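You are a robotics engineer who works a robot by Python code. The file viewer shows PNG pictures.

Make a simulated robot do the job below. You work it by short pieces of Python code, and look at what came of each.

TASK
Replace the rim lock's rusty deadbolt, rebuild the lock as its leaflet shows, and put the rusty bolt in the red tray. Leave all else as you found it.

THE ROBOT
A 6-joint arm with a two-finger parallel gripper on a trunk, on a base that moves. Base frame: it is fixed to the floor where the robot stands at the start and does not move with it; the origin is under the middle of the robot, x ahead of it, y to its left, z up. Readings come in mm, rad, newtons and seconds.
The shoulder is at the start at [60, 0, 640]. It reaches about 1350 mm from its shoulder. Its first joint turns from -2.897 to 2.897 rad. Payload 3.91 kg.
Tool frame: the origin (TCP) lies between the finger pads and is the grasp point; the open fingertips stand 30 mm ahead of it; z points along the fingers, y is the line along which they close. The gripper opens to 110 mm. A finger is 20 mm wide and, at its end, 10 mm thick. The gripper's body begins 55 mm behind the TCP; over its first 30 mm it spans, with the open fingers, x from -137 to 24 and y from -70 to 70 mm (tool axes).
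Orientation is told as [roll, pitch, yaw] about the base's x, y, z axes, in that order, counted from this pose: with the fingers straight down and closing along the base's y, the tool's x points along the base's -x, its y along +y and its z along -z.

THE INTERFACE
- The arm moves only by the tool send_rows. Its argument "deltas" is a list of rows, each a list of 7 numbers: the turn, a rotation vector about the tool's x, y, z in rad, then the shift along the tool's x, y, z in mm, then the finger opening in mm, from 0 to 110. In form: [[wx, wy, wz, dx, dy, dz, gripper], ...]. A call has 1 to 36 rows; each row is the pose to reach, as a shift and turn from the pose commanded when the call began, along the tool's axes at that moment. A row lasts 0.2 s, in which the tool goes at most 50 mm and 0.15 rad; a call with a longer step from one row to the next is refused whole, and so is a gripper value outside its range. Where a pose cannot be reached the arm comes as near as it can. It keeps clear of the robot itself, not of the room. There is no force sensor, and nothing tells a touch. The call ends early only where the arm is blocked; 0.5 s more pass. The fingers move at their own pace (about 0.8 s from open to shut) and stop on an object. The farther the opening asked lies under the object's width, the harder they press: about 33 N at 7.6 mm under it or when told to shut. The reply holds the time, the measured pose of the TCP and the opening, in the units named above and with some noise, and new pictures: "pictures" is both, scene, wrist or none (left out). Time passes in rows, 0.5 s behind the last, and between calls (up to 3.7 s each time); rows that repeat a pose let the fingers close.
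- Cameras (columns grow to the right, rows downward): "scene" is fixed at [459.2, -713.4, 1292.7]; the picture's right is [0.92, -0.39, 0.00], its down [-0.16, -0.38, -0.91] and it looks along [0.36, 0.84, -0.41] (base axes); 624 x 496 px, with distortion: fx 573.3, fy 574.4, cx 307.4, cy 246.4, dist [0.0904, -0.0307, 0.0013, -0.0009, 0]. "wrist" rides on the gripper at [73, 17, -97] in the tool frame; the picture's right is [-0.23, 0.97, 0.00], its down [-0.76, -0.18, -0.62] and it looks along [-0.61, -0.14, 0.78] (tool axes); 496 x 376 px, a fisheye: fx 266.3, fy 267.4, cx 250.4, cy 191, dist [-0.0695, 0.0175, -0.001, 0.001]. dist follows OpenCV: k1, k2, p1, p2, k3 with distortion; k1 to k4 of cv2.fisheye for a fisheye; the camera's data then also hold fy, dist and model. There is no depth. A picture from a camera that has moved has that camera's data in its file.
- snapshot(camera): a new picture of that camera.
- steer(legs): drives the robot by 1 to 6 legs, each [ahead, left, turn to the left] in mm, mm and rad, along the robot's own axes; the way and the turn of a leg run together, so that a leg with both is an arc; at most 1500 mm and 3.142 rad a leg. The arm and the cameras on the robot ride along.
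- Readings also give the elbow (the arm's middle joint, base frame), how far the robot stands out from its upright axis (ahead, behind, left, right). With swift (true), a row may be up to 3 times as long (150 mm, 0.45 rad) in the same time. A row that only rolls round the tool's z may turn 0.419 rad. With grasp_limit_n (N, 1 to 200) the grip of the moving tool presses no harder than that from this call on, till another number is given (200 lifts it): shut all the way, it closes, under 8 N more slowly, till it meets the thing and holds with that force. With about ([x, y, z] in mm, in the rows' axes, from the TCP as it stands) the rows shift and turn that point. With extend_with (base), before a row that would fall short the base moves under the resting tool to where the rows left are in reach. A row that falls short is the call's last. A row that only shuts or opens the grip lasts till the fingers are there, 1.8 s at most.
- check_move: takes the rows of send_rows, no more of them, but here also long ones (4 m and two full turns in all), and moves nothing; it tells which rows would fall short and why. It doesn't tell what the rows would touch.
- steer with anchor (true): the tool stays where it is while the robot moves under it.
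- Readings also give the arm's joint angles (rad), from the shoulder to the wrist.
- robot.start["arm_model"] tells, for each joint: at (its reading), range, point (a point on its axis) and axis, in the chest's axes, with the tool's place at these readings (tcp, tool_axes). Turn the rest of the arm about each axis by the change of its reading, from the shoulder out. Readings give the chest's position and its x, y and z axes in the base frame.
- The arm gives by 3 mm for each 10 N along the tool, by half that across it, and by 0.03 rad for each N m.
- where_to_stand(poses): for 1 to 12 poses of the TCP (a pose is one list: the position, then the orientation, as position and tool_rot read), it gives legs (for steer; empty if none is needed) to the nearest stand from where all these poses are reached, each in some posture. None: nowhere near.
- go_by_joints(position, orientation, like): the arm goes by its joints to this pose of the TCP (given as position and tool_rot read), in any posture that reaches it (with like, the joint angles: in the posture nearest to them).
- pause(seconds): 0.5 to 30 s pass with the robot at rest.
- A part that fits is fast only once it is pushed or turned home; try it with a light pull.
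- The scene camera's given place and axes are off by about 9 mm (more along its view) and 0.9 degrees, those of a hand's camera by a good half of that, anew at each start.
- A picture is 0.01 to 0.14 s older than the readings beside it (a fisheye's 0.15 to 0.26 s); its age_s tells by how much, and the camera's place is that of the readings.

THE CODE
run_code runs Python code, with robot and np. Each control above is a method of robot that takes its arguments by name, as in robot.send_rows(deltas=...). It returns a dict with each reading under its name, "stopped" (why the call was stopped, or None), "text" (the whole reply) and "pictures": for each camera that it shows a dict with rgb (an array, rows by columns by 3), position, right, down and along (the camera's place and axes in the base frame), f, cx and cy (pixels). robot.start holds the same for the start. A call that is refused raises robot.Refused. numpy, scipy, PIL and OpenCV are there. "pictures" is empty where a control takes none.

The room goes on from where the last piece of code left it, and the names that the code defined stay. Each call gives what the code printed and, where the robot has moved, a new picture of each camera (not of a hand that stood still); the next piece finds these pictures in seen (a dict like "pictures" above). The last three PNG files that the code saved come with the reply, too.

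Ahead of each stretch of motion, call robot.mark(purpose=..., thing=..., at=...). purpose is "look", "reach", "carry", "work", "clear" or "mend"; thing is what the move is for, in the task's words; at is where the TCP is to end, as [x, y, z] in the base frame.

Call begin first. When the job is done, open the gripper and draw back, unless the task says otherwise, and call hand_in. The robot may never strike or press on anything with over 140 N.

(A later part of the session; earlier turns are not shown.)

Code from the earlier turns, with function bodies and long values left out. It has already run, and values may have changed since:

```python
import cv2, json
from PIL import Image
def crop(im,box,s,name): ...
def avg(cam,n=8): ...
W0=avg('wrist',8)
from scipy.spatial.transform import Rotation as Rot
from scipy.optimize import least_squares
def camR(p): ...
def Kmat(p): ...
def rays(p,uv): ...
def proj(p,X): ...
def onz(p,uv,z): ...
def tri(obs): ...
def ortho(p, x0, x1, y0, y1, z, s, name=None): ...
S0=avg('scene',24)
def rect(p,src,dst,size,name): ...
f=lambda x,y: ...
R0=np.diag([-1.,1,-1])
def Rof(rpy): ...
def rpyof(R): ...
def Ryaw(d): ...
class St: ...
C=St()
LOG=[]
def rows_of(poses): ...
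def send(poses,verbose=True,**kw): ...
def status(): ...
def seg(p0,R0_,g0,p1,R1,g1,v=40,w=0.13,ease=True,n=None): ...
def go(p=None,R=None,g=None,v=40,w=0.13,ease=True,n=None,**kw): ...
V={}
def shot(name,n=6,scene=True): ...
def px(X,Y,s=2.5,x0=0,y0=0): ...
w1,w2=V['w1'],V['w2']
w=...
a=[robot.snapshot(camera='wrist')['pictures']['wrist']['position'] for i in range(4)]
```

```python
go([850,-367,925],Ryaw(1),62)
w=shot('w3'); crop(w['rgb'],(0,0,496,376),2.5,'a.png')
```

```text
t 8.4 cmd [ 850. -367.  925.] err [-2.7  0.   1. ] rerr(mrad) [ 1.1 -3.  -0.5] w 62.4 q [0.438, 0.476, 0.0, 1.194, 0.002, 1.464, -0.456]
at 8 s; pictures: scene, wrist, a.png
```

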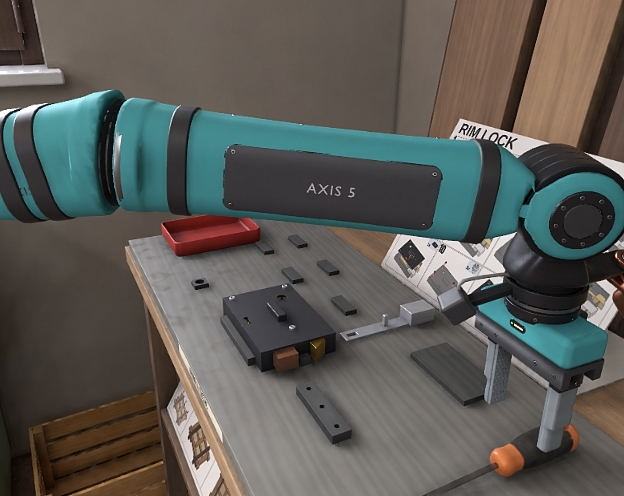

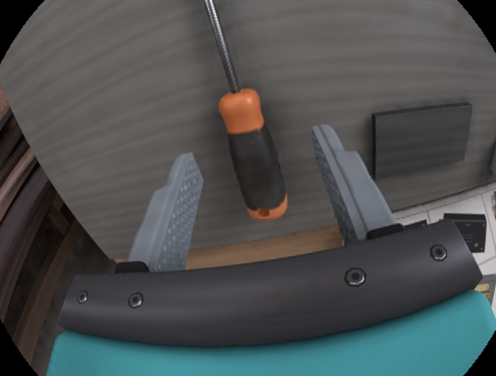

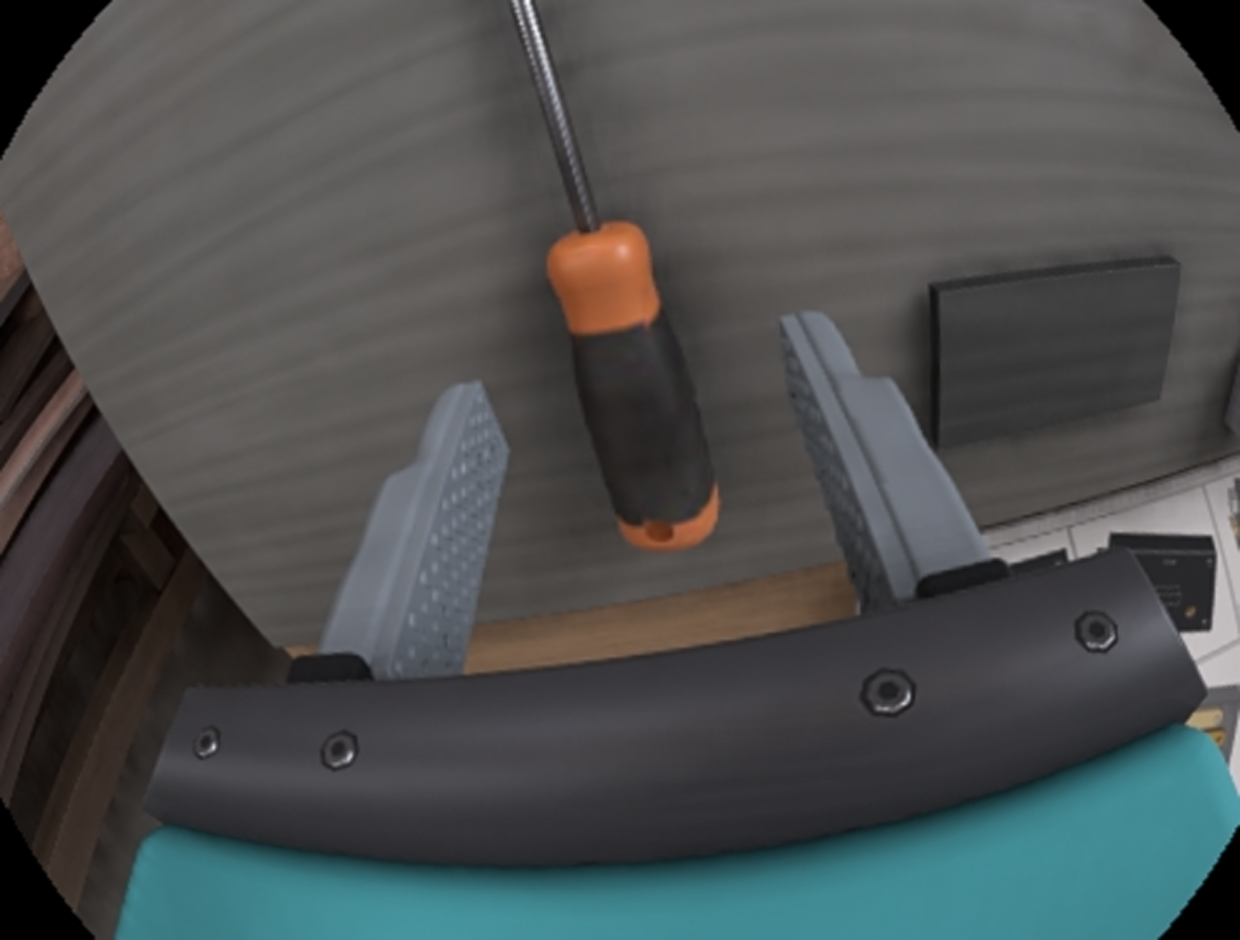

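```python
def tile(items,name,ncol=4,s=10,hw=16,gain=1.0,gamma=1.0):
    # items: (img,(u,v),label[,marks])
    T=[]
    for it in items:
        img,(u,v),lab=it[:3]
        n=2*hw*s; U,Vv=np.meshgrid(u+(np.arange(n)-n/2+.5)/s,v+(np.arange(n)-n/2+.5)/s)
        c=cv2.remap(np.float32(img),U.astype(np.float32),Vv.astype(np.float32),cv2.INTER_CUBIC)
        c=np.ascontiguousarray((255*np.clip(c*gain/255,0,1)**gamma).astype(np.uint8))
        m=n//2
        for a,b in [((m-25,m),(m-8,m)),((m+8,m),(m+25,m)),((m,m-25),(m,m-8)),((m,m+8),(m,m+25))]: cv2.line(c,a,b,(0,255,0),1)
        if len(it)>3:
            for (a,b) in it[3]: cv2.circle(c,(int(round((a-u)*s+n/2-.5)),int(round((b-v)*s+n/2-.5))),2,(255,0,0),-1)
        cv2.putText(c,lab,(4,14),cv2.FONT_HERSHEY_SIMPLEX,0.5,(255,255,0),1); c[-1]=255; c[:,-1]=255
        T.append(c)
    while len(T)%ncol: T.append(np.zeros_like(T[0]))
    Image.fromarray(np.vstack([np.hstack(T[i:i+ncol]) for i in range(0,len(T),ncol)])).save(name)
FO={'w0':[(384,406),(418,470),(889,300)],'w1':[(403,401),(437,466),(867,304)],'w2':[(440,391),(472,459),(824,310)],'w3':[(481,381),(509,452),(780,318)]}
tile([(V[k]['f32'],px(*FO[k][j]),k+str(j)) for j in range(3) for k in FO],'a.png')
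for k in V:
    w=V[k]; p,R=w['cmd']; print(k,R.T@(w['position']-p), R.T@(w['position']-w['read'][0]),w['gw'])
```

```text
w0 [ 72.9  15.8 -98. ] [ 72.9  15.8 -98. ] 109.8
w1 [ 73.04  15.58 -97.2 ] [ 72.73  15.97 -97.  ] 99.8
w2 [ 73.46  13.97 -98.5 ] [ 74.92  15.02 -97.4 ] 81.1
w3 [ 77.05  14.75 -99.3 ] [ 74.35  14.7  -98.3 ] 62.4
at 8 s; pictures: a.png
```

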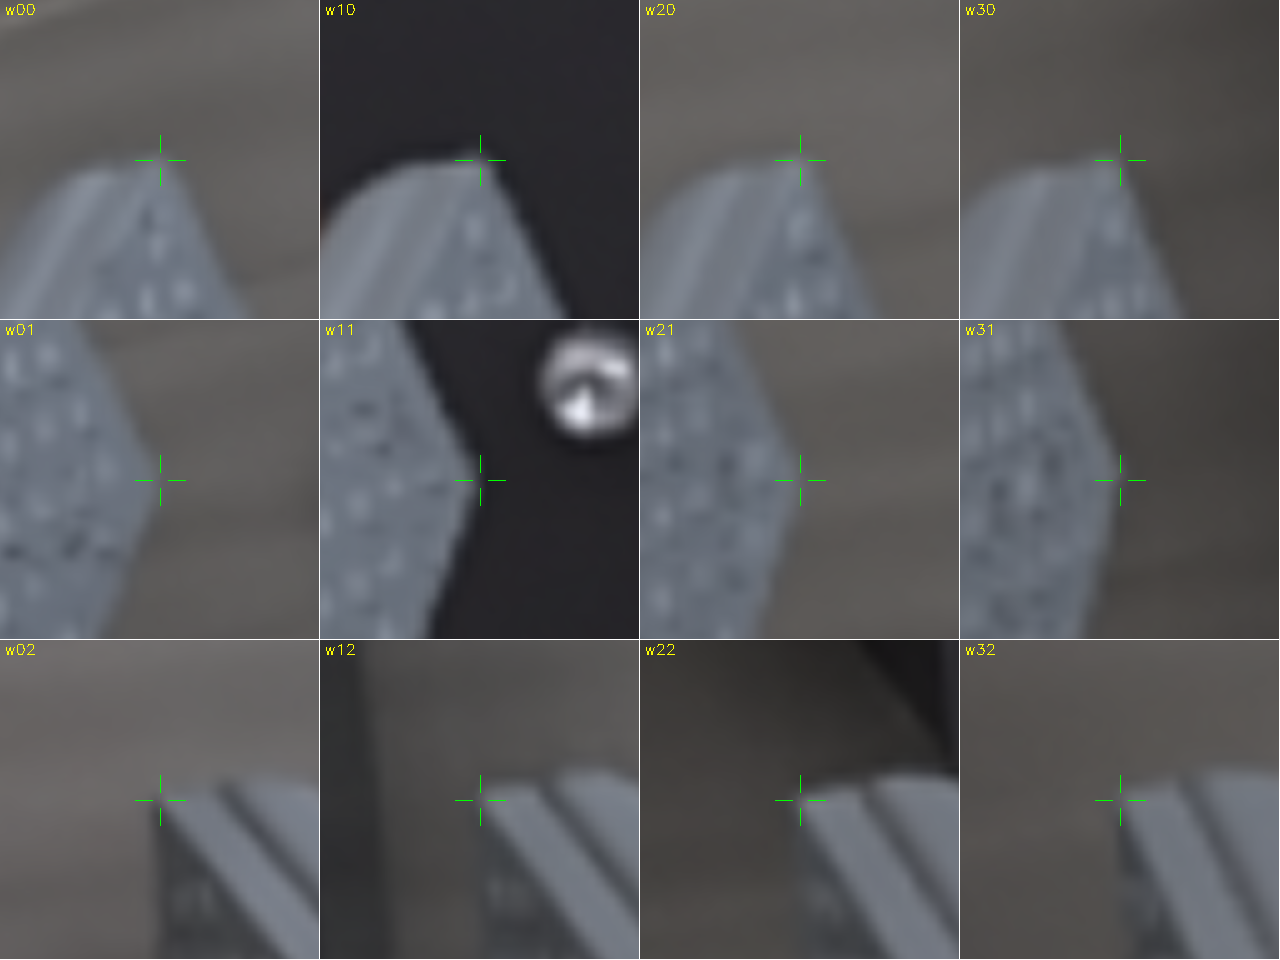

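```python
for i in range(3):
    r=robot.snapshot(camera='wrist'); p=r['pictures']['wrist']; print(p['position'],p['along'].round(4).tolist(),p['age_s'],r['taken'] if not isinstance(r['taken'],dict) else None)
print(V['w3']['position'],seen['wrist']['position'])
Mnom_R=np.array([[-0.2285,0.9735,0.0],[-0.762,-0.1786,-0.6225],[-0.606,-0.1426,0.7826]]).T
U_,_,Vt=np.linalg.svd(Mnom_R); Mnom_R=U_@Vt
Mnom_p=np.array([73,17,-97.])
def toolcam(x):
    p={k:W0[k] for k in ['f','fy','cx','cy','dist','model']}
    R=Rot.from_rotvec(x[3:6]).as_matrix()@Mnom_R
    p.update(position=Mnom_p+x[:3],right=R[:,0],down=R[:,1],along=R[:,2]); return p
def fres(x,hx=10,zt=30):
    p=toolcam(x); r=[]
    for k in FO:
        g=V[k]['gw']/2
        uv=proj(p,[[hx,-g,zt],[-hx,-g,zt],[hx,g,zt]]); r+=list((uv-np.array([px(*q) for q in FO[k]])).ravel())
    return np.array(r)
print(fres(np.zeros(6)).reshape(-1,6))
s=least_squares(lambda x:np.r_[fres(x)/0.4,x[:3]/3,x[3:]/0.006],np.zeros(6)); print(s.x[:3],s.x[3:]*1000); print(fres(s.x).reshape(-1,6))
```

```text
[ 772.7 -353.6 1024.3] [0.6105, -0.1309, -0.7812] 0.239 
[ 772.7 -353.6 1024.3] [0.6105, -0.1309, -0.7812] 0.239 
[ 772.7 -353.6 1024.3] [0.6105, -0.1309, -0.7812] 0.239 
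[ 772.7 -353.6 1024.3] [ 772.7 -353.6 1024.3]
[[ 2.67 -2.17  1.83 -1.47 -9.84  0.94]
 [ 2.29 -2.09  1.22 -1.38 -9.57  0.62]
 [ 1.6  -1.75  0.8  -1.47 -8.76  0.8 ]
 [ 0.09 -1.46  0.23 -1.64 -7.99  0.43]]
[-2.29 -2.37  9.51] [  3.5  -13.9    0.87]
[[-0.05 -0.92  0.22  1.   -0.01  0.25]
 [-0.02 -0.95 -0.02  1.04 -0.15 -0.07]
 [ 0.14 -0.82  0.34  0.85 -0.22  0.15]
 [-0.39 -0.76  0.63  0.55 -0.48 -0.15]]
at 8 s; pictures: none, as the robot has not moved
```

```python
V['S']=S0
P=px
OBS={ # name: {view:(u,v)}
'h1':{'w1':P(243,421),'w2':P(566,89),'S':P(760,829,7,200,270)},
'h2':{'w1':P(192,440),'w2':P(446,125),'S':P(601,757,3.5,150,190)},
'h3':{'w1':P(149,456),'w2':P(340,166),'S':P(653,826,3.5,150,190)},
's1':{'w1':P(980,156,7,170,70),'S':P(223,196,7,200,270)},
's2':{'w1':P(1072,798,7,170,70),'w2':P(1208,239),'S':P(591,115,7,200,270)},
's3':{'w1':P(116,747,7,170,70),'w2':P(958,130),'S':P(645,401,7,200,270)},
'fol':{'w1':P(852,725,7,170,70),'w2':P(1162,194),'S':P(572,192,7,200,270)},
'ring':{'w0':P(497,484),'w1':P(1062,132),'S':P(174,320,3.5,150,190)},
'cFR':{'w1':P(441,552),'w2':P(862,299),'S':P(951,439,7,200,270)},
'cFL':{'w1':P(839,474),'w2':P(1217,264),'S':P(620,91,7,200,270)},
'cNR':{'w1':P(317,320),'S':P(428,579,7,200,270)},
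'plNL':{'w2':P(715,499),'w3':P(1180,264),'S':P(911,577,3.5,150,190)},
'plNR':{'w2':P(460,547),'w3':P(938,290),'S':P(1099,740,3.5,150,190)},
'plFL':{'w2':P(733,599),'w3':P(1161,399),'S':P(1035,533,3.5,150,190)},
'plFR':{'w2':P(505,635),'w3':P(939,447),'S':P(1235,697,3.5,150,190)},
'collar':{'w1':P(158,630),'w2':P(243,519),'w3':P(589,230),'S':P(484,426,5,400,380)},
'tip':{'w1':P(77,517),'w2':P(142,323)},
}
items=[(V[v]['f32'],uv,k+' '+v) for k in OBS for v,uv in OBS[k].items()]
tile(items,'a.png',ncol=9,s=8,hw=10,gamma=0.7)
```

```text
at 8 s; pictures: a.png
```

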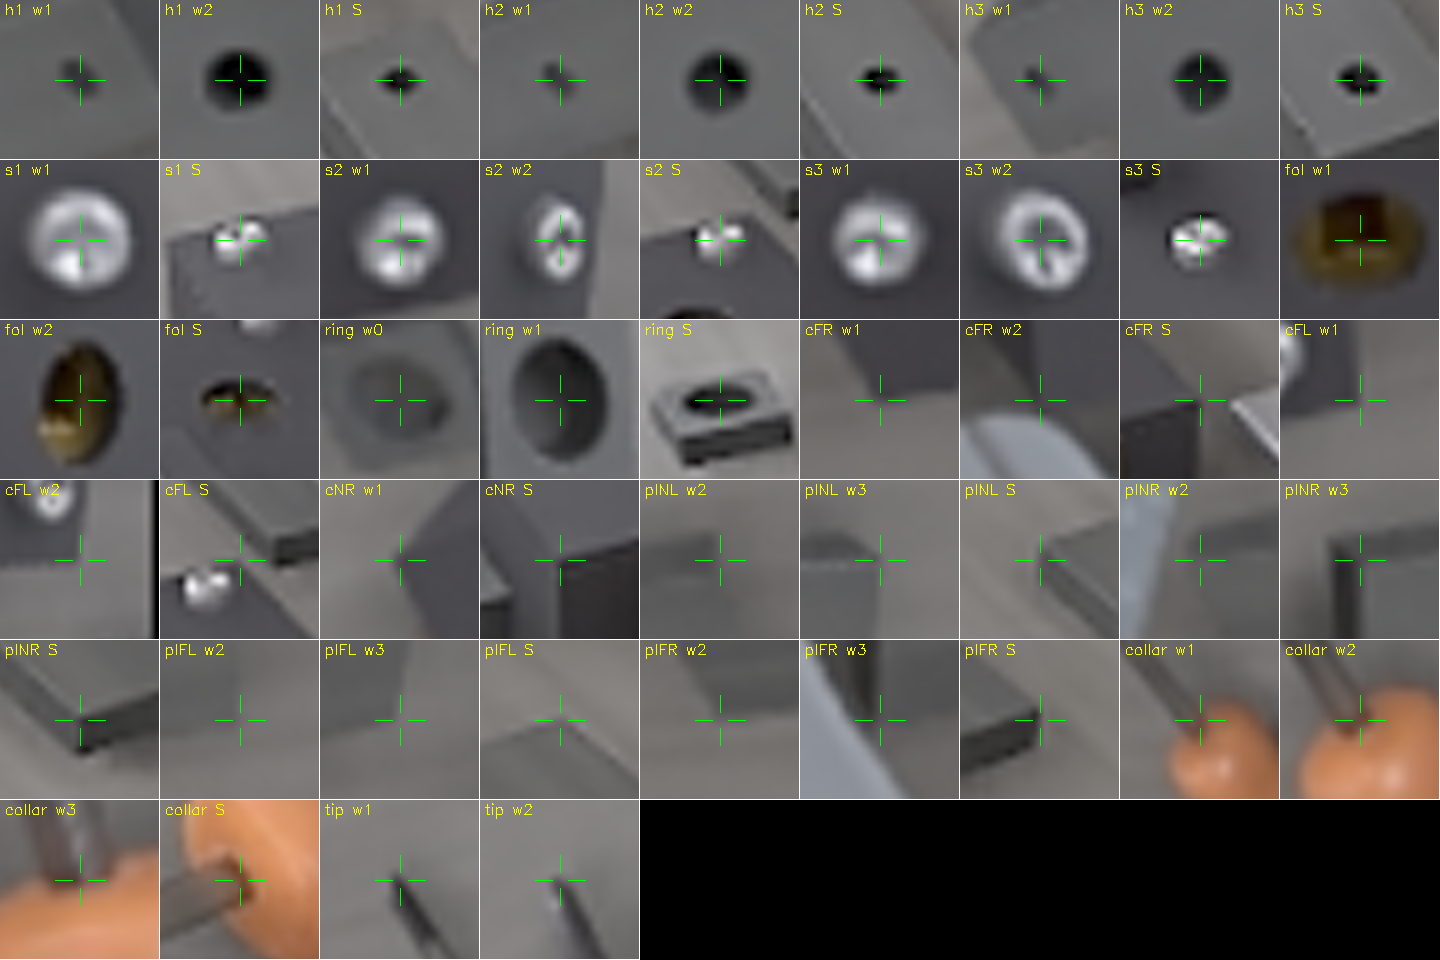

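```python
def orth(R):
    U_,_,Vt=np.linalg.svd(R); return U_@Vt
Mrep_p=np.array([73.4,15.6,-97.6])
def handpose(w):
    R=orth(camR(w))@Mnom_R.T; return w['position']-R@Mrep_p,R
def mkcam(w,pos,R):
    p={k:w[k] for k in ['f','fy','cx','cy','dist','model']}; p.update(position=pos,right=R[:,0],down=R[:,1],along=R[:,2])
    for k in ('rgb','f32'):
        if k in w: p[k]=w[k]
    return p
def wcam(w,xm,d=np.zeros(6)):
    p,R=handpose(w); p=p+d[:3]; R=Rot.from_rotvec(d[3:]).as_matrix()@R
    return mkcam(w,p+R@(Mnom_p+xm[:3]),R@Rot.from_rotvec(xm[3:6]).as_matrix()@Mnom_R)
def scam(w,xs):
    return mkcam(w,S0['position']+xs[:3],Rot.from_rotvec(xs[3:6]).as_matrix()@orth(camR(S0)))
SAMEZ=[['h1','h2','h3'],['s1','s2','s3'],['cFR','cFL','cNR','fol'],['plNL','plNR','plFL','plFR']]
XM=s.x.copy(); XS=np.zeros(6); PT={}; DV={}
def BA(sp=0.6,sr=0.0015,verbose=True,sig={},zt_sig=3.0):
    global XM,XS,PT,DV,FG
    names=[k for k in OBS if len(OBS[k])>1]; views=sorted({v for k in names for v in OBS[k] if v!='S'})
    X0=[PT[k] if k in PT else tri([(scam(S0,XS) if v=='S' else wcam(V[v],XM),uv) for v,uv in OBS[k].items()])[0] for k in names]
    x0=np.r_[XM,XS,10,30,np.ravel([DV.get(v,np.zeros(6)) for v in views]),np.ravel(X0)]
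    nv=len(views); idx={k:i for i,k in enumerate(names)}
    byv={v:[k for k in names if v in OBS[k]] for v in views+['S']}
    def res(x,det=False):
        xm,xs,fg=x[:6],x[6:12],x[12:14]; dv=x[14:14+6*nv].reshape(-1,6); X=x[14+6*nv:].reshape(-1,3); r=[]; D={}
        for i,v in enumerate(views+['S']):
            c=scam(S0,xs) if v=='S' else wcam(V[v],xm,dv[i])
            e=proj(c,X[[idx[k] for k in byv[v]]])-np.array([OBS[k][v] for k in byv[v]]); D[v]=e
            r.append((e/np.array([sig.get(k,0.4) for k in byv[v]])[:,None]).ravel())
        r+=[fres(xm,*fg)/0.5,xm[:3]/4,xm[3:]/0.008,xs[:3]/9,xs[3:]/0.016,[(fg[0]-10)/1,(fg[1]-30)/zt_sig],(dv[:,:3]/sp).ravel(),(dv[:,3:]/sr).ravel()]
        for g in SAMEZ:
            z=X[[idx[k] for k in g if k in idx],2]; r.append((z-z.mean())/0.2)
        return D if det else np.concatenate(r)
    so=least_squares(res,x0,loss='soft_l1',f_scale=2,x_scale='jac'); x=so.x
    XM,XS,FG=x[:6],x[6:12],x[12:14]; DV={v:x[14+6*i:20+6*i] for i,v in enumerate(views)}; PT.update({k:x[14+6*nv:].reshape(-1,3)[i] for i,k in enumerate(names)})
    if verbose:
        sd=np.sqrt(np.diag(np.linalg.inv(so.jac.T@so.jac)))
        print('mount',XM[:3],XM[3:]*1e3,'sd',sd[:3],sd[3:6]*1e3,'finger',FG,sd[12:14]); print('scene',XS[:3],XS[3:]*1e3)
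        D=res(x,True)
        for v in D: print(v,'rms',np.sqrt((D[v]**2).mean()).round(2),[(k,e.round(1).tolist()) for k,e in zip(byv[v],D[v]) if np.abs(e).max()>0.9],(DV[v][:3],DV[v][3:]*1e3) if v!='S' else '')
        for k in names: print(k,PT[k],end='; ')
        print()
BA(sig={'collar':0.8,'tip':0.8,'s1':0.7,'s2':0.7,'s3':0.7,'plFR':0.8})
print(fres(XM,*FG).reshape(-1,6))
```

```text
mount [-4.83 -1.61  6.59] [6.1  2.19 8.59] sd [0.55 0.37 2.81] [2.31 4.49 1.71] finger [ 9.34 27.79] [0.11 2.79]
scene [ 4.41 -2.06  9.07] [  4.42  -0.48 -10.69]
w0 rms 0.07 [] (array([-0.12,  0.07, -0.12]), array([ 0.13,  0.19, -0.03]))
w1 rms 0.28 [] (array([-0.37,  0.28, -0.04]), array([ 0.8 , -0.19, -1.2 ]))
w2 rms 0.33 [('plFR', [0.4, -1.0])] (array([ 0.83, -1.73,  0.45]), array([-0.3 , -0.18,  0.  ]))
w3 rms 0.42 [] (array([-0.23,  0.78, -0.3 ]), array([-0.63,  0.4 ,  0.58]))
S rms 0.32 [('plNL', [0.1, -1.3])] 
h1 [ 697.01 -185.64  849.11]; h2 [ 698.09 -222.07  849.08]; h3 [ 699.16 -258.81  849.06]; s1 [666.26  33.47 870.43]; s2 [752.55  36.28 870.41]; s3 [718.59 -79.69 870.41]; fol [737.5    9.55 867.32]; ring [644.62 153.69 846.44]; cFR [ 770.03 -112.29  867.34]; cFL [764.27  48.69 867.36]; cNR [ 660.46 -115.77  867.39]; plNL [ 858.63 -165.87  842.51]; plNR [ 862.83 -275.74  842.61]; plFL [ 919.03 -163.31  842.76]; plFR [ 922.9  -274.34  842.66]; collar [ 825.84 -374.7   848.03]; tip [ 723.28 -374.6   843.51]; 
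[[ 0.32 -0.02 -0.23  0.36  0.2   0.03]
 [ 0.31 -0.08 -0.47  0.35  0.03 -0.23]
 [ 0.41 -0.01 -0.1   0.06 -0.09  0.1 ]
 [-0.19 -0.03  0.22 -0.35 -0.38 -0.08]]
at 8 s; pictures: none, as the robot has not moved
```

```python
def cam(v):
    return wcam(V[v],XM,DV.get(v,np.zeros(6)))
def SC(v): return scam(V[v]['S'],XS)
def orthog(p,x0,x1,y0,y1,z,s,name=None,step=10,gamma=1.0,gain=1.0,marks=()):
    xs=x1-(np.arange(int((x1-x0)*s))+.5)/s; ys=y1-(np.arange(int((y1-y0)*s))+.5)/s
    XX,YY=np.meshgrid(xs,ys,indexing='ij'); uv=proj(p,np.c_[XX.ravel(),YY.ravel(),np.full(XX.size,z)]).reshape(XX.shape+(2,)).astype(np.float32)
    o=cv2.remap(np.float32(p.get('f32',p['rgb'])),uv[...,0],uv[...,1],cv2.INTER_CUBIC)
    o=np.ascontiguousarray((255*np.clip(o*gain/255,0,1)**gamma).astype(np.uint8))
    for x in np.arange(np.ceil(x0/step)*step,x1,step):
        r=int((x1-x)*s); cv2.line(o,(0,r),(8,r),(0,255,0),1); cv2.putText(o,'%d'%x,(10,r+4),0,0.4,(0,255,0),1)
        for y in np.arange(np.ceil(y0/step)*step,y1,step): cv2.circle(o,(int((y1-y)*s),r),1,(0,255,0),-1)
    for y in np.arange(np.ceil(y0/step)*step,y1,step):
        c=int((y1-y)*s); cv2.line(o,(c,0),(c,8),(0,255,0),1); cv2.putText(o,'%d'%y,(c-12,20),0,0.4,(0,255,0),1)
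    for m in marks: cv2.drawMarker(o,(int((y1-m[1])*s),int((x1-m[0])*s)),(255,0,0),cv2.MARKER_CROSS,10,1)
    if name: Image.fromarray(o).save(name)
    return o
def save(o,name): Image.fromarray(o).save(name)
a=orthog(cam('w3'),700,960,-420,-330,851,4); b=orthog(cam('w2'),700,960,-420,-330,846,4); c=orthog(SC('w0'),700,960,-420,-330,851,4)
save(np.hstack([a,b,c]),'a.png')
a=orthog(cam('w1'),480,720,-480,0,837,2.5,step=20); b=orthog(SC('w0'),480,720,-480,0,837,2.5,step=20)
save(np.vstack([a,b]),'b.png')
```

```text
at 8 s; pictures: a.png, b.png
```

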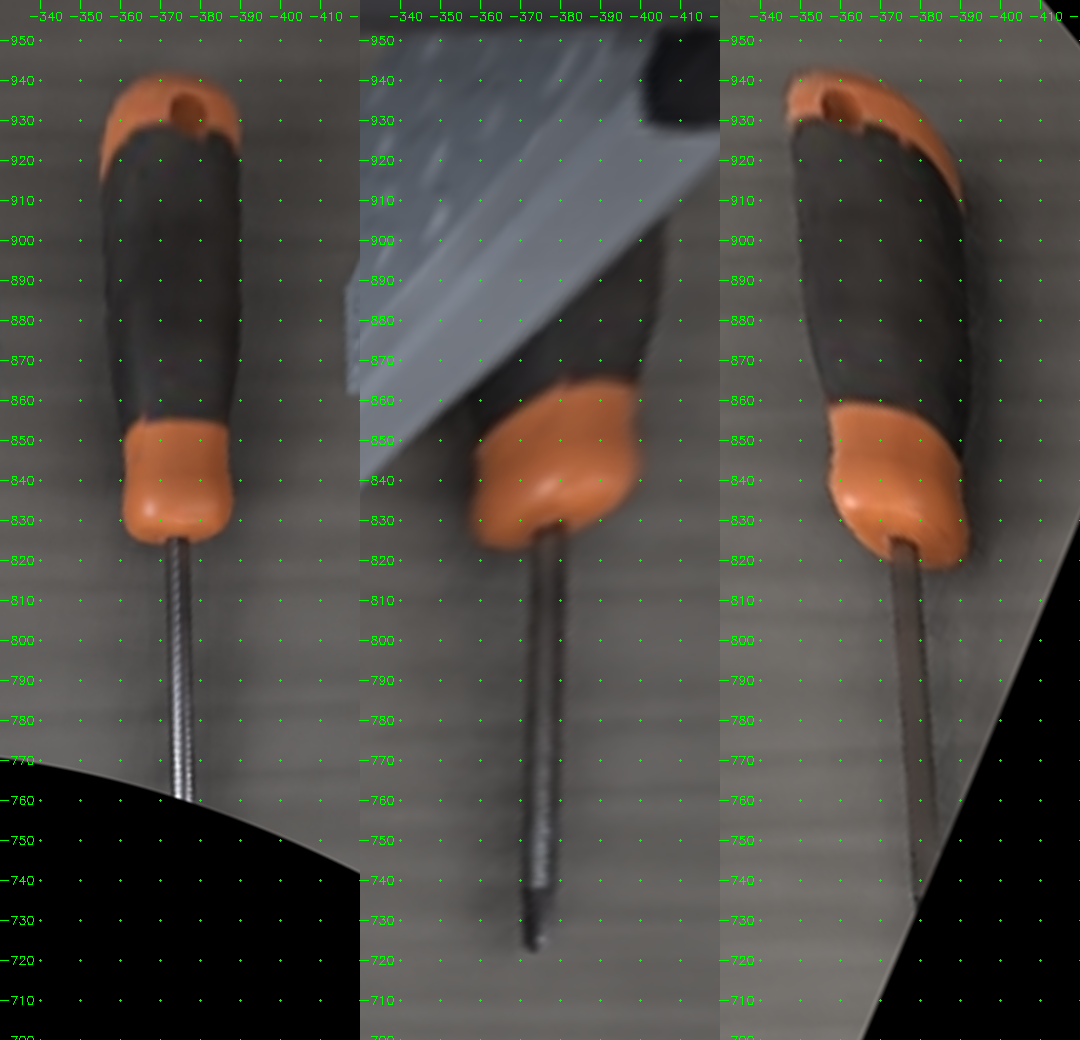

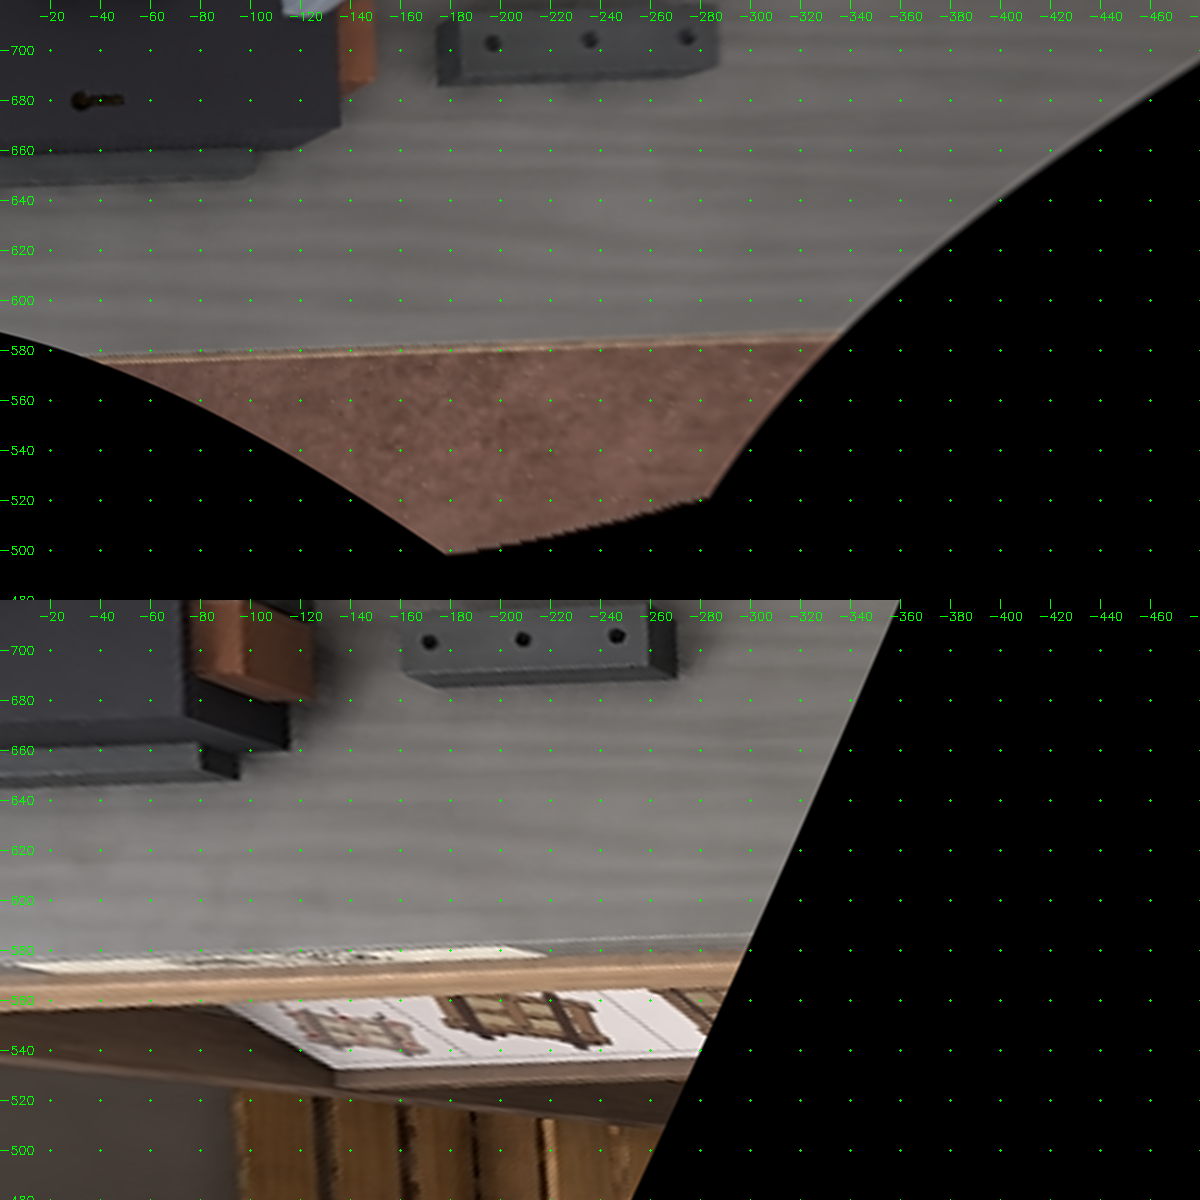

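```python
AM=robot.start['arm_model']; CH_p=np.array(robot.start['chest position']); CH_R=orth(np.array(robot.start['chest axes']).T)
def fk(q):
    R=np.eye(3); t=np.zeros(3)
    for i in range(7):
        if i==2: continue
        a=np.array(AM['axis'][i]); a=a/np.linalg.norm(a); pt=np.array(AM['point'][i]); Ri=Rot.from_rotvec(a*(q[i]-AM['at'][i])).as_matrix()
        t=t+R@(pt-Ri@pt); R=R@Ri
    return CH_p+CH_R@(R@np.array(AM['tcp'])+t),CH_R@R@orth(np.array(AM['tool_axes']).T)
def ik(p,R,q0):
    J=[0,1,3,4,5,6]
    def f(x):
        q=np.zeros(7); q[J]=x; a,B=fk(q); return np.r_[a-p,200*Rot.from_matrix(B@R.T).as_rotvec()]
    so=least_squares(f,np.array(q0)[J],method='lm'); q=np.zeros(7); q[J]=so.x; return q
def trace(poses,q=None,every=3):
    q=np.array(C.last['joint angles'] if q is None else q); rg=np.array(AM['range']); mx=0
    for i,(p,R,g) in enumerate(poses):
        q1=ik(np.array(p,float),R,q); mx=max(mx,np.abs(q1-q).max()); q=q1
        bad=np.any((q<rg[:,0]-1e-6)|(q>rg[:,1]+1e-6))
        if (every and i%every==0) or i==len(poses)-1 or bad: print(i,np.array(p),q,'BAD' if bad else '')
    print('max step',round(mx,3)); return q
for l in LOG: print(fk(l[5])[0]-l[3])
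def Ry(d): return Rot.from_euler('y',d,degrees=True).as_matrix()
def Rz(d): return Rot.from_euler('z',d,degrees=True).as_matrix()
def Rx(d): return Rot.from_euler('x',d,degrees=True).as_matrix()
ps=seg([870,-373,900],Ryaw(1),0,[750,-350,910],Ryaw(-89),0,ease=False)+seg([750,-350,910],Ryaw(-89),0,[637,-335,872],Ryaw(-178),0,ease=False)
q=trace(ps,every=6)
RH=Rz(2)@Ry(-86.5)@Ryaw(180); print(RH)
ps=seg([637,-335,910],Ryaw(-178),0,[560,-335,860],RH,0,ease=False)+seg([560,-335,860],RH,0,[617,-335,853],RH,0)
q=trace(ps,q,every=2)
```

```text
[-2.73  1.62  2.92]
[-5.46  1.12  4.22]
[-5.31  2.35  7.56]
0 [ 860.77 -371.23  900.77] [ 0.44  0.52  0.    1.18 -0.    1.44 -0.33] 
6 [ 805.38 -360.62  905.38] [ 0.45  0.42  0.    1.34 -0.    1.39  0.38] 
12 [ 750. -350.  910.] [ 0.47  0.32  0.    1.47 -0.    1.35  1.08] 
18 [ 693.5 -342.5  891. ] [ 0.5   0.23  0.    1.62 -0.    1.28  1.83] 
24 [ 637. -335.  872.] [ 0.53  0.16  0.    1.76 -0.    1.22  2.58] 
max step 0.125
[[ 0.06  0.03  1.  ]
 [ 0.   -1.    0.03]
 [ 1.   -0.   -0.06]]
0 [ 630.58 -335.    905.83] [0.55 0.1  0.   1.77 0.08 1.17 2.53] 
2 [ 617.75 -335.    897.5 ] [0.61 0.02 0.   1.9  0.28 0.93 2.36] 
4 [ 604.92 -335.    889.17] [ 0.68 -0.04  0.    2.02  0.6   0.74  2.06] 
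6 [ 592.08 -335.    880.83] [ 0.74 -0.07  0.    2.14  1.08  0.66  1.61] 
8 [ 579.25 -335.    872.5 ] [ 0.8  -0.07  0.    2.25  1.57  0.73  1.13] 
10 [ 566.42 -335.    864.17] [ 0.84 -0.04  0.    2.35  1.93  0.94  0.78] 
12 [ 574.78 -335.    858.19] [0.84 0.01 0.   2.37 2.08 1.06 0.65] 
14 [ 617. -335.  853.] [0.77 0.06 0.   2.32 2.14 1.02 0.62] 
max step 0.259
at 8 s; pictures: none, as the robot has not moved
```

```python
robot.mark(purpose='reach',thing='screwdriver',at=[873,-373,869])
ps=seg(C.p,C.R,C.g,[873,-373,890],Ryaw(1),54,n=3)+seg([873,-373,890],Ryaw(1),54,[873,-373,869],Ryaw(1),52,n=3)
send(ps)
w=shot('w4'); print(handpose(w)[0]); crop(w['rgb'],(0,0,496,376),2.5,'a.png')
```

```text
t 10.1 cmd [ 873. -373.  869.] err [-0.1  1.   1.1] rerr(mrad) [ 3.   2.1 -0.5] w 52.2 q [0.431, 0.534, 0.0, 1.206, 0.002, 1.4, -0.45]
[ 873.57 -372.27  870.86]
at 10 s; pictures: scene, wrist, a.png
```

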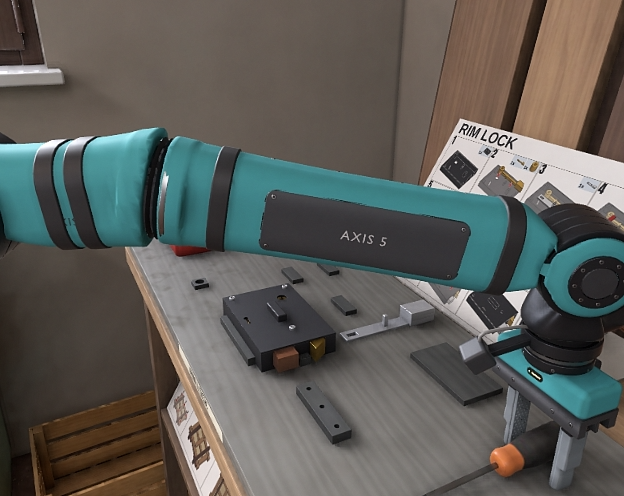

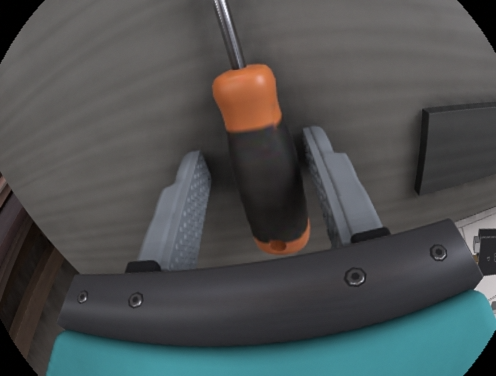

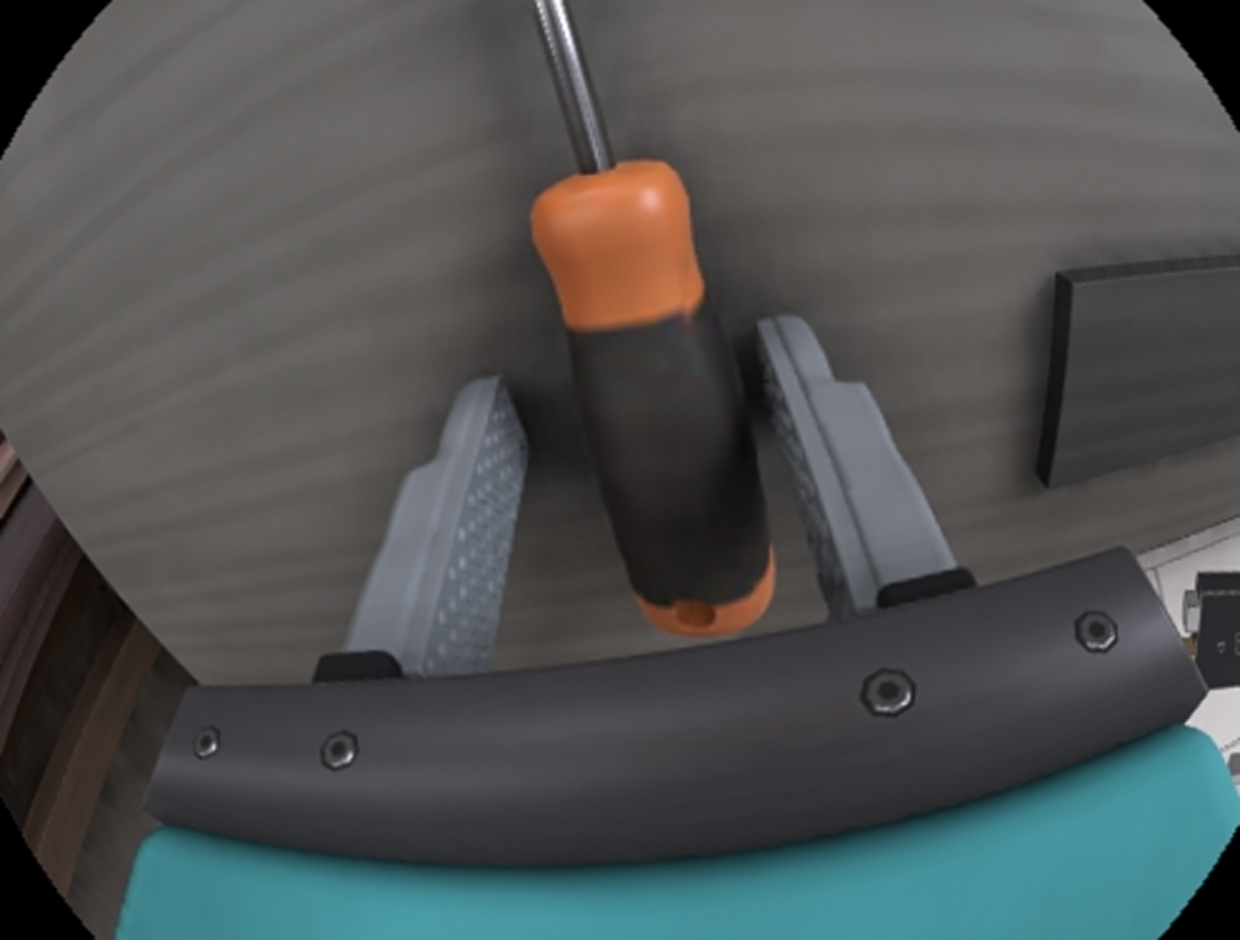

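```python
c=cam('w4'); hp,hR=handpose(V['w4'])
fm=[hp+hR@np.array([a*9.3,b*26.1,27.8]) for a in (1,-1) for b in (1,-1)]
a=orthog(c,780,950,-420,-330,852,5,marks=fm+[hp]); b=orthog(cam('w3'),780,950,-420,-330,852,5,marks=fm+[hp])
save(np.hstack([a,b]),'a.png')
```

```text
at 10 s; pictures: a.png
```

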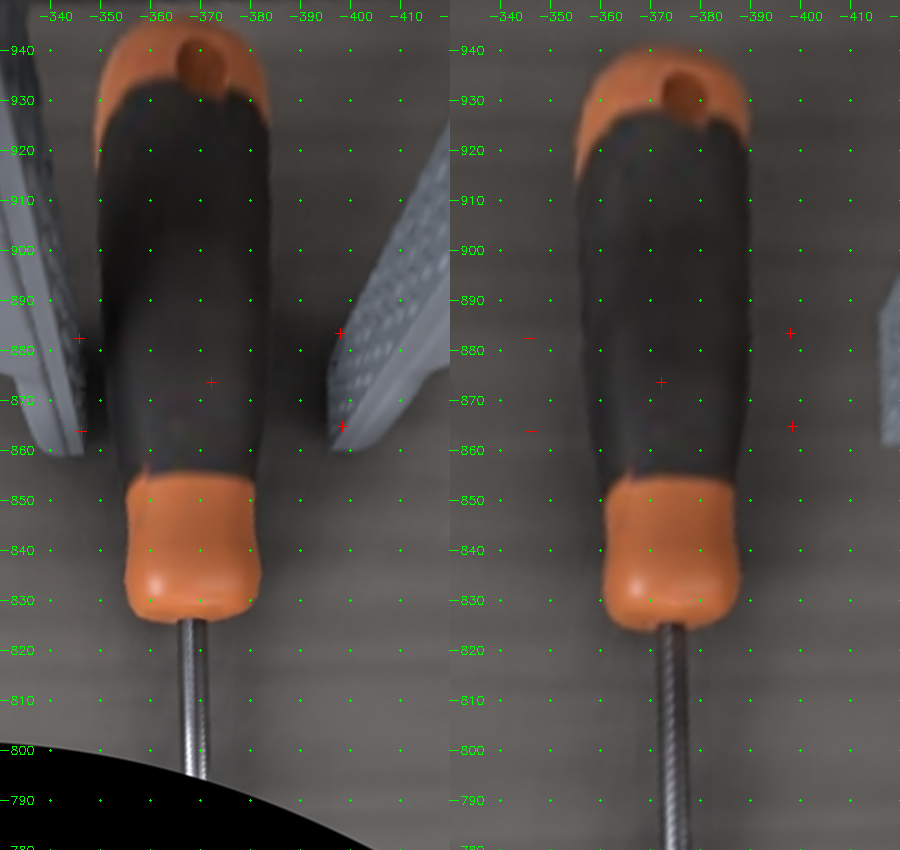

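```python
a=orthog(cam('w4'),800,960,-400,-150,842.6,3,marks=[PT[k] for k in ['plNL','plNR','plFL','plFR']],step=20); b=orthog(cam('w3'),800,960,-400,-150,842.6,3,marks=[PT[k] for k in ['plNL','plNR','plFL','plFR']],step=20)
save(np.vstack([a,b]),'a.png')
A=[cv2.resize(V[k]['S']['rgb'][400:496,430:600],None,fx=4,fy=4,interpolation=cv2.INTER_CUBIC) for k in ('w0','w2','w3','w4')]
save(np.vstack([np.hstack(A[:2]),np.hstack(A[2:])]),'b.png')
print(V['w3']['position'],V['w4']['position'],V['w4']['along'].round(4).tolist(),V['w3']['along'].round(4).tolist(), seen['wrist']['position'])
print(C.last['text'])
```

```text
[ 772.7 -353.6 1024.3] [ 799.9 -358.3  968.5] [0.6085, -0.129, -0.783] [0.6105, -0.1309, -0.7812] [ 799.9 -358.3  968.5]
t: 10.1
position: [872.9, -372.0, 870.1]
tool_rot: [0.003, 0.002, 0.017]
gripper_width: 52.2
joint angles: [0.431, 0.534, 0.0, 1.206, 0.002, 1.4, -0.45]
elbow: [371.7, -143.0, 1127.4]
joints allow a turn about the tool's z of: [3.316, -2.443]
robot x, y, heading: [-4.0, -0.0, -0.002]
stands out: [1013.0, 304.0, 305.0, 459.0]
chest position: [62.9, -1.5, 639.9]
chest axes: [[1.0, 0.0, -0.005], [0.0, 1.0, 0.0018], [0.005, -0.0018, 1.0]]
at 10 s; pictures: a.png, b.png
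```

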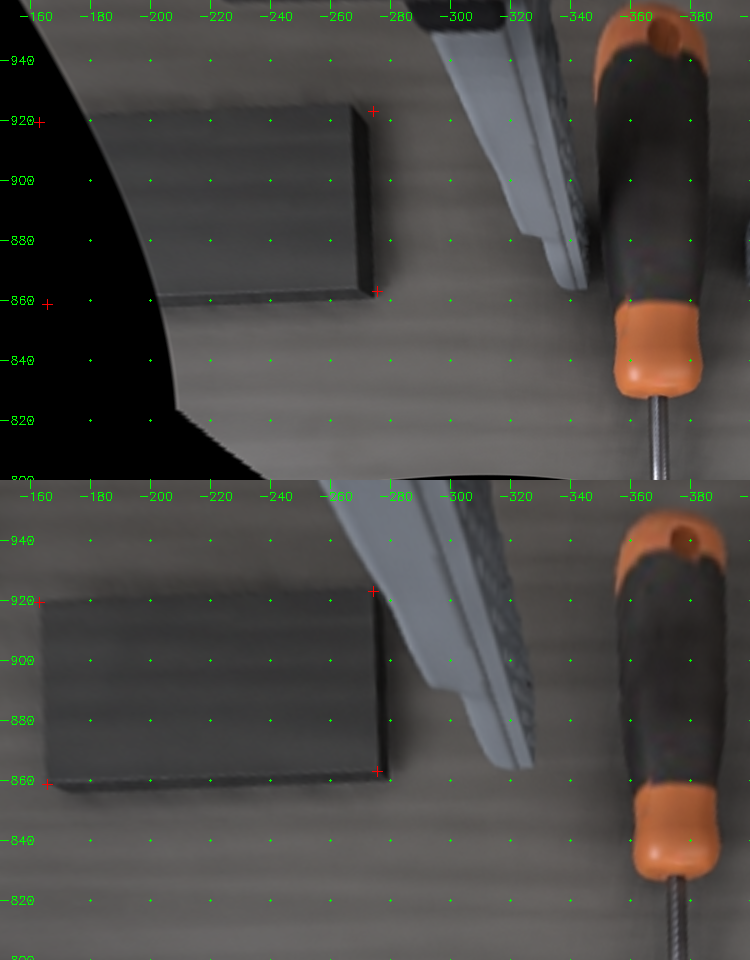

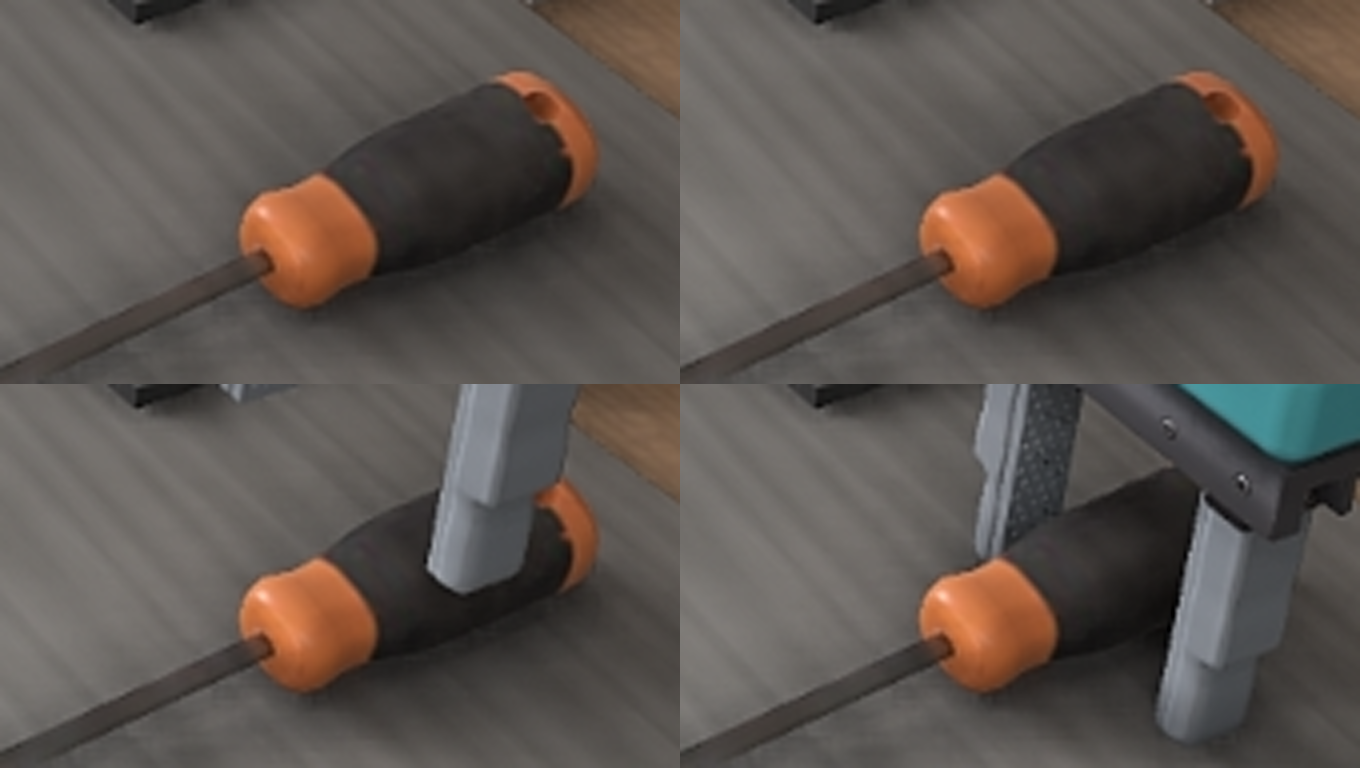

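```python
r=robot.pause(seconds=0.5); C.last=r; status()
w=shot('w4b'); print(w['position'],w['age_s'],handpose(w)[0])
def shift(a,b,box):
    x0,y0,x1,y1=box
    A=cv2.cvtColor(np.float32(a[y0:y1,x0:x1]),cv2.COLOR_RGB2GRAY); B=cv2.cvtColor(np.float32(b[y0:y1,x0:x1]),cv2.COLOR_RGB2GRAY)
    M=np.eye(2,3,dtype=np.float32); cv2.findTransformECC(A,B,M,cv2.MOTION_TRANSLATION,(3,100,1e-6),None,1); return M[:,2]
print(shift(V['w4']['f32'],w['f32'],(200,40,290,135)), shift(V['w4']['S']['f32'],w['S']['f32'],(540,410,600,495)))
```

```text
t 10.6 cmd [ 873. -373.  869.] err [-0.1  1.   1.1] rerr(mrad) [ 1.   2.  -0.5] w 52.2 q [0.431, 0.534, 0.0, 1.206, 0.002, 1.4, -0.449]
[ 800.  -358.2  968.5] 0.224 [ 873.65 -372.21  870.85]
[-0.11  0.2 ] [-0.01 -0.02]
at 11 s; pictures: scene, wrist
```

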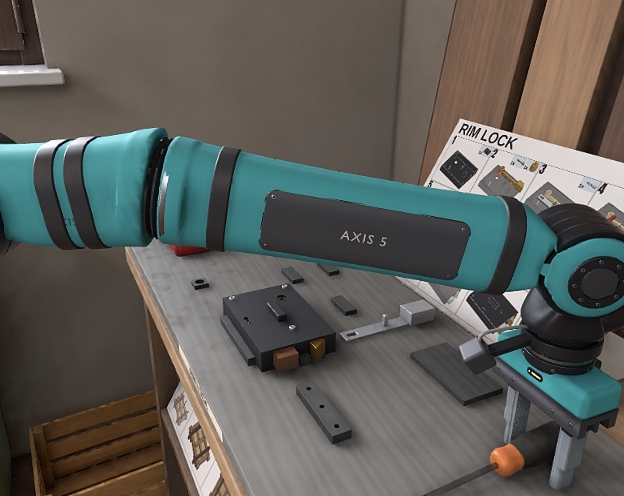

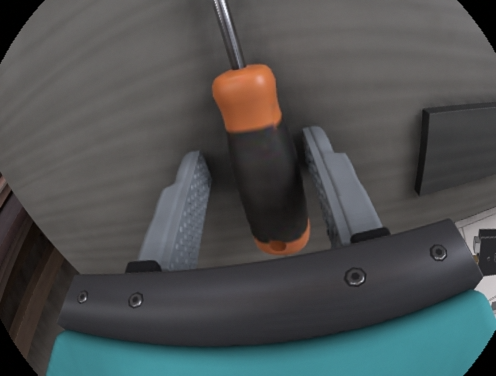

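```python
items=[]
for k in ['w0','w1','w2','w3','w4b']:
    w=V[k]; hp,hR=handpose(w); d=DV.get(k,np.zeros(6)); hp=hp+d[:3]; g=w['gw']/2; c=SC(k)
    for sgn in (1,-1):
        pts=[hp+hR@np.array([9.3,sgn*g,z]) for z in np.arange(27.8,-20,-5)]+[hp+hR@np.array([-9.3,sgn*g,z]) for z in np.arange(27.8,-20,-5)]
        uv=proj(c,pts); items.append((c['f32'],tuple(uv[2]+[3,0]),k+str(sgn),uv))
tile(items[0::2]+items[1::2],'a.png',ncol=5,s=6,hw=24)
```

```text
at 11 s; pictures: a.png
```

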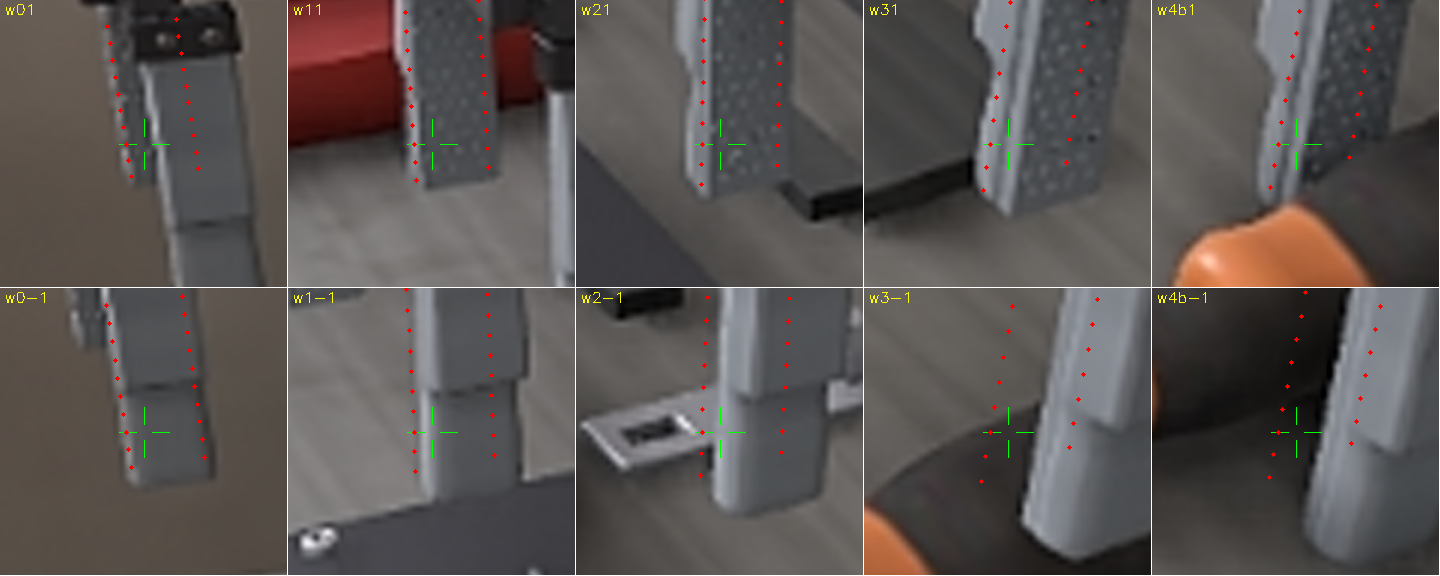

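```python
def settle(s=0.5):
    C.last=robot.pause(seconds=s)
def look(name,n=6,show='a.png',s=2.5):
    settle(); w=shot(name,n); hp,hR=handpose(w)
    print(name,'hand',hp,'-cmd',hp-C.p,'rot',np.round(Rot.from_matrix(hR@C.R.T).as_rotvec()*1e3,1),'read-cmd',np.array(C.last['position'])-C.p,'w',w['gw'])
    if show: crop(w['rgb'],(0,0,496,376),s,show)
    return w
p=np.array([873,-368,869.])
send(seg(C.p,C.R,C.g,p,C.R,42,n=2)+[(p,C.R,0)],grasp_limit_n=30)
w=look('w5')
SD_HOME=(p.copy(),C.R.copy())
```

```text
t 12.0 cmd [ 873. -368.  869.] err [-1.4  0.1  1.6] rerr(mrad) [-2.   3.  -2.5] w 32.6 q [0.426, 0.531, 0.0, 1.21, 0.0, 1.4, -0.442]
w5 hand [ 871.57 -368.15  870.59] -cmd [-1.43 -0.15  1.59] rot [-0.8  3.   0.6] read-cmd [-1.4  0.   1.6] w 32.6
at 13 s; pictures: scene, wrist, a.png
```

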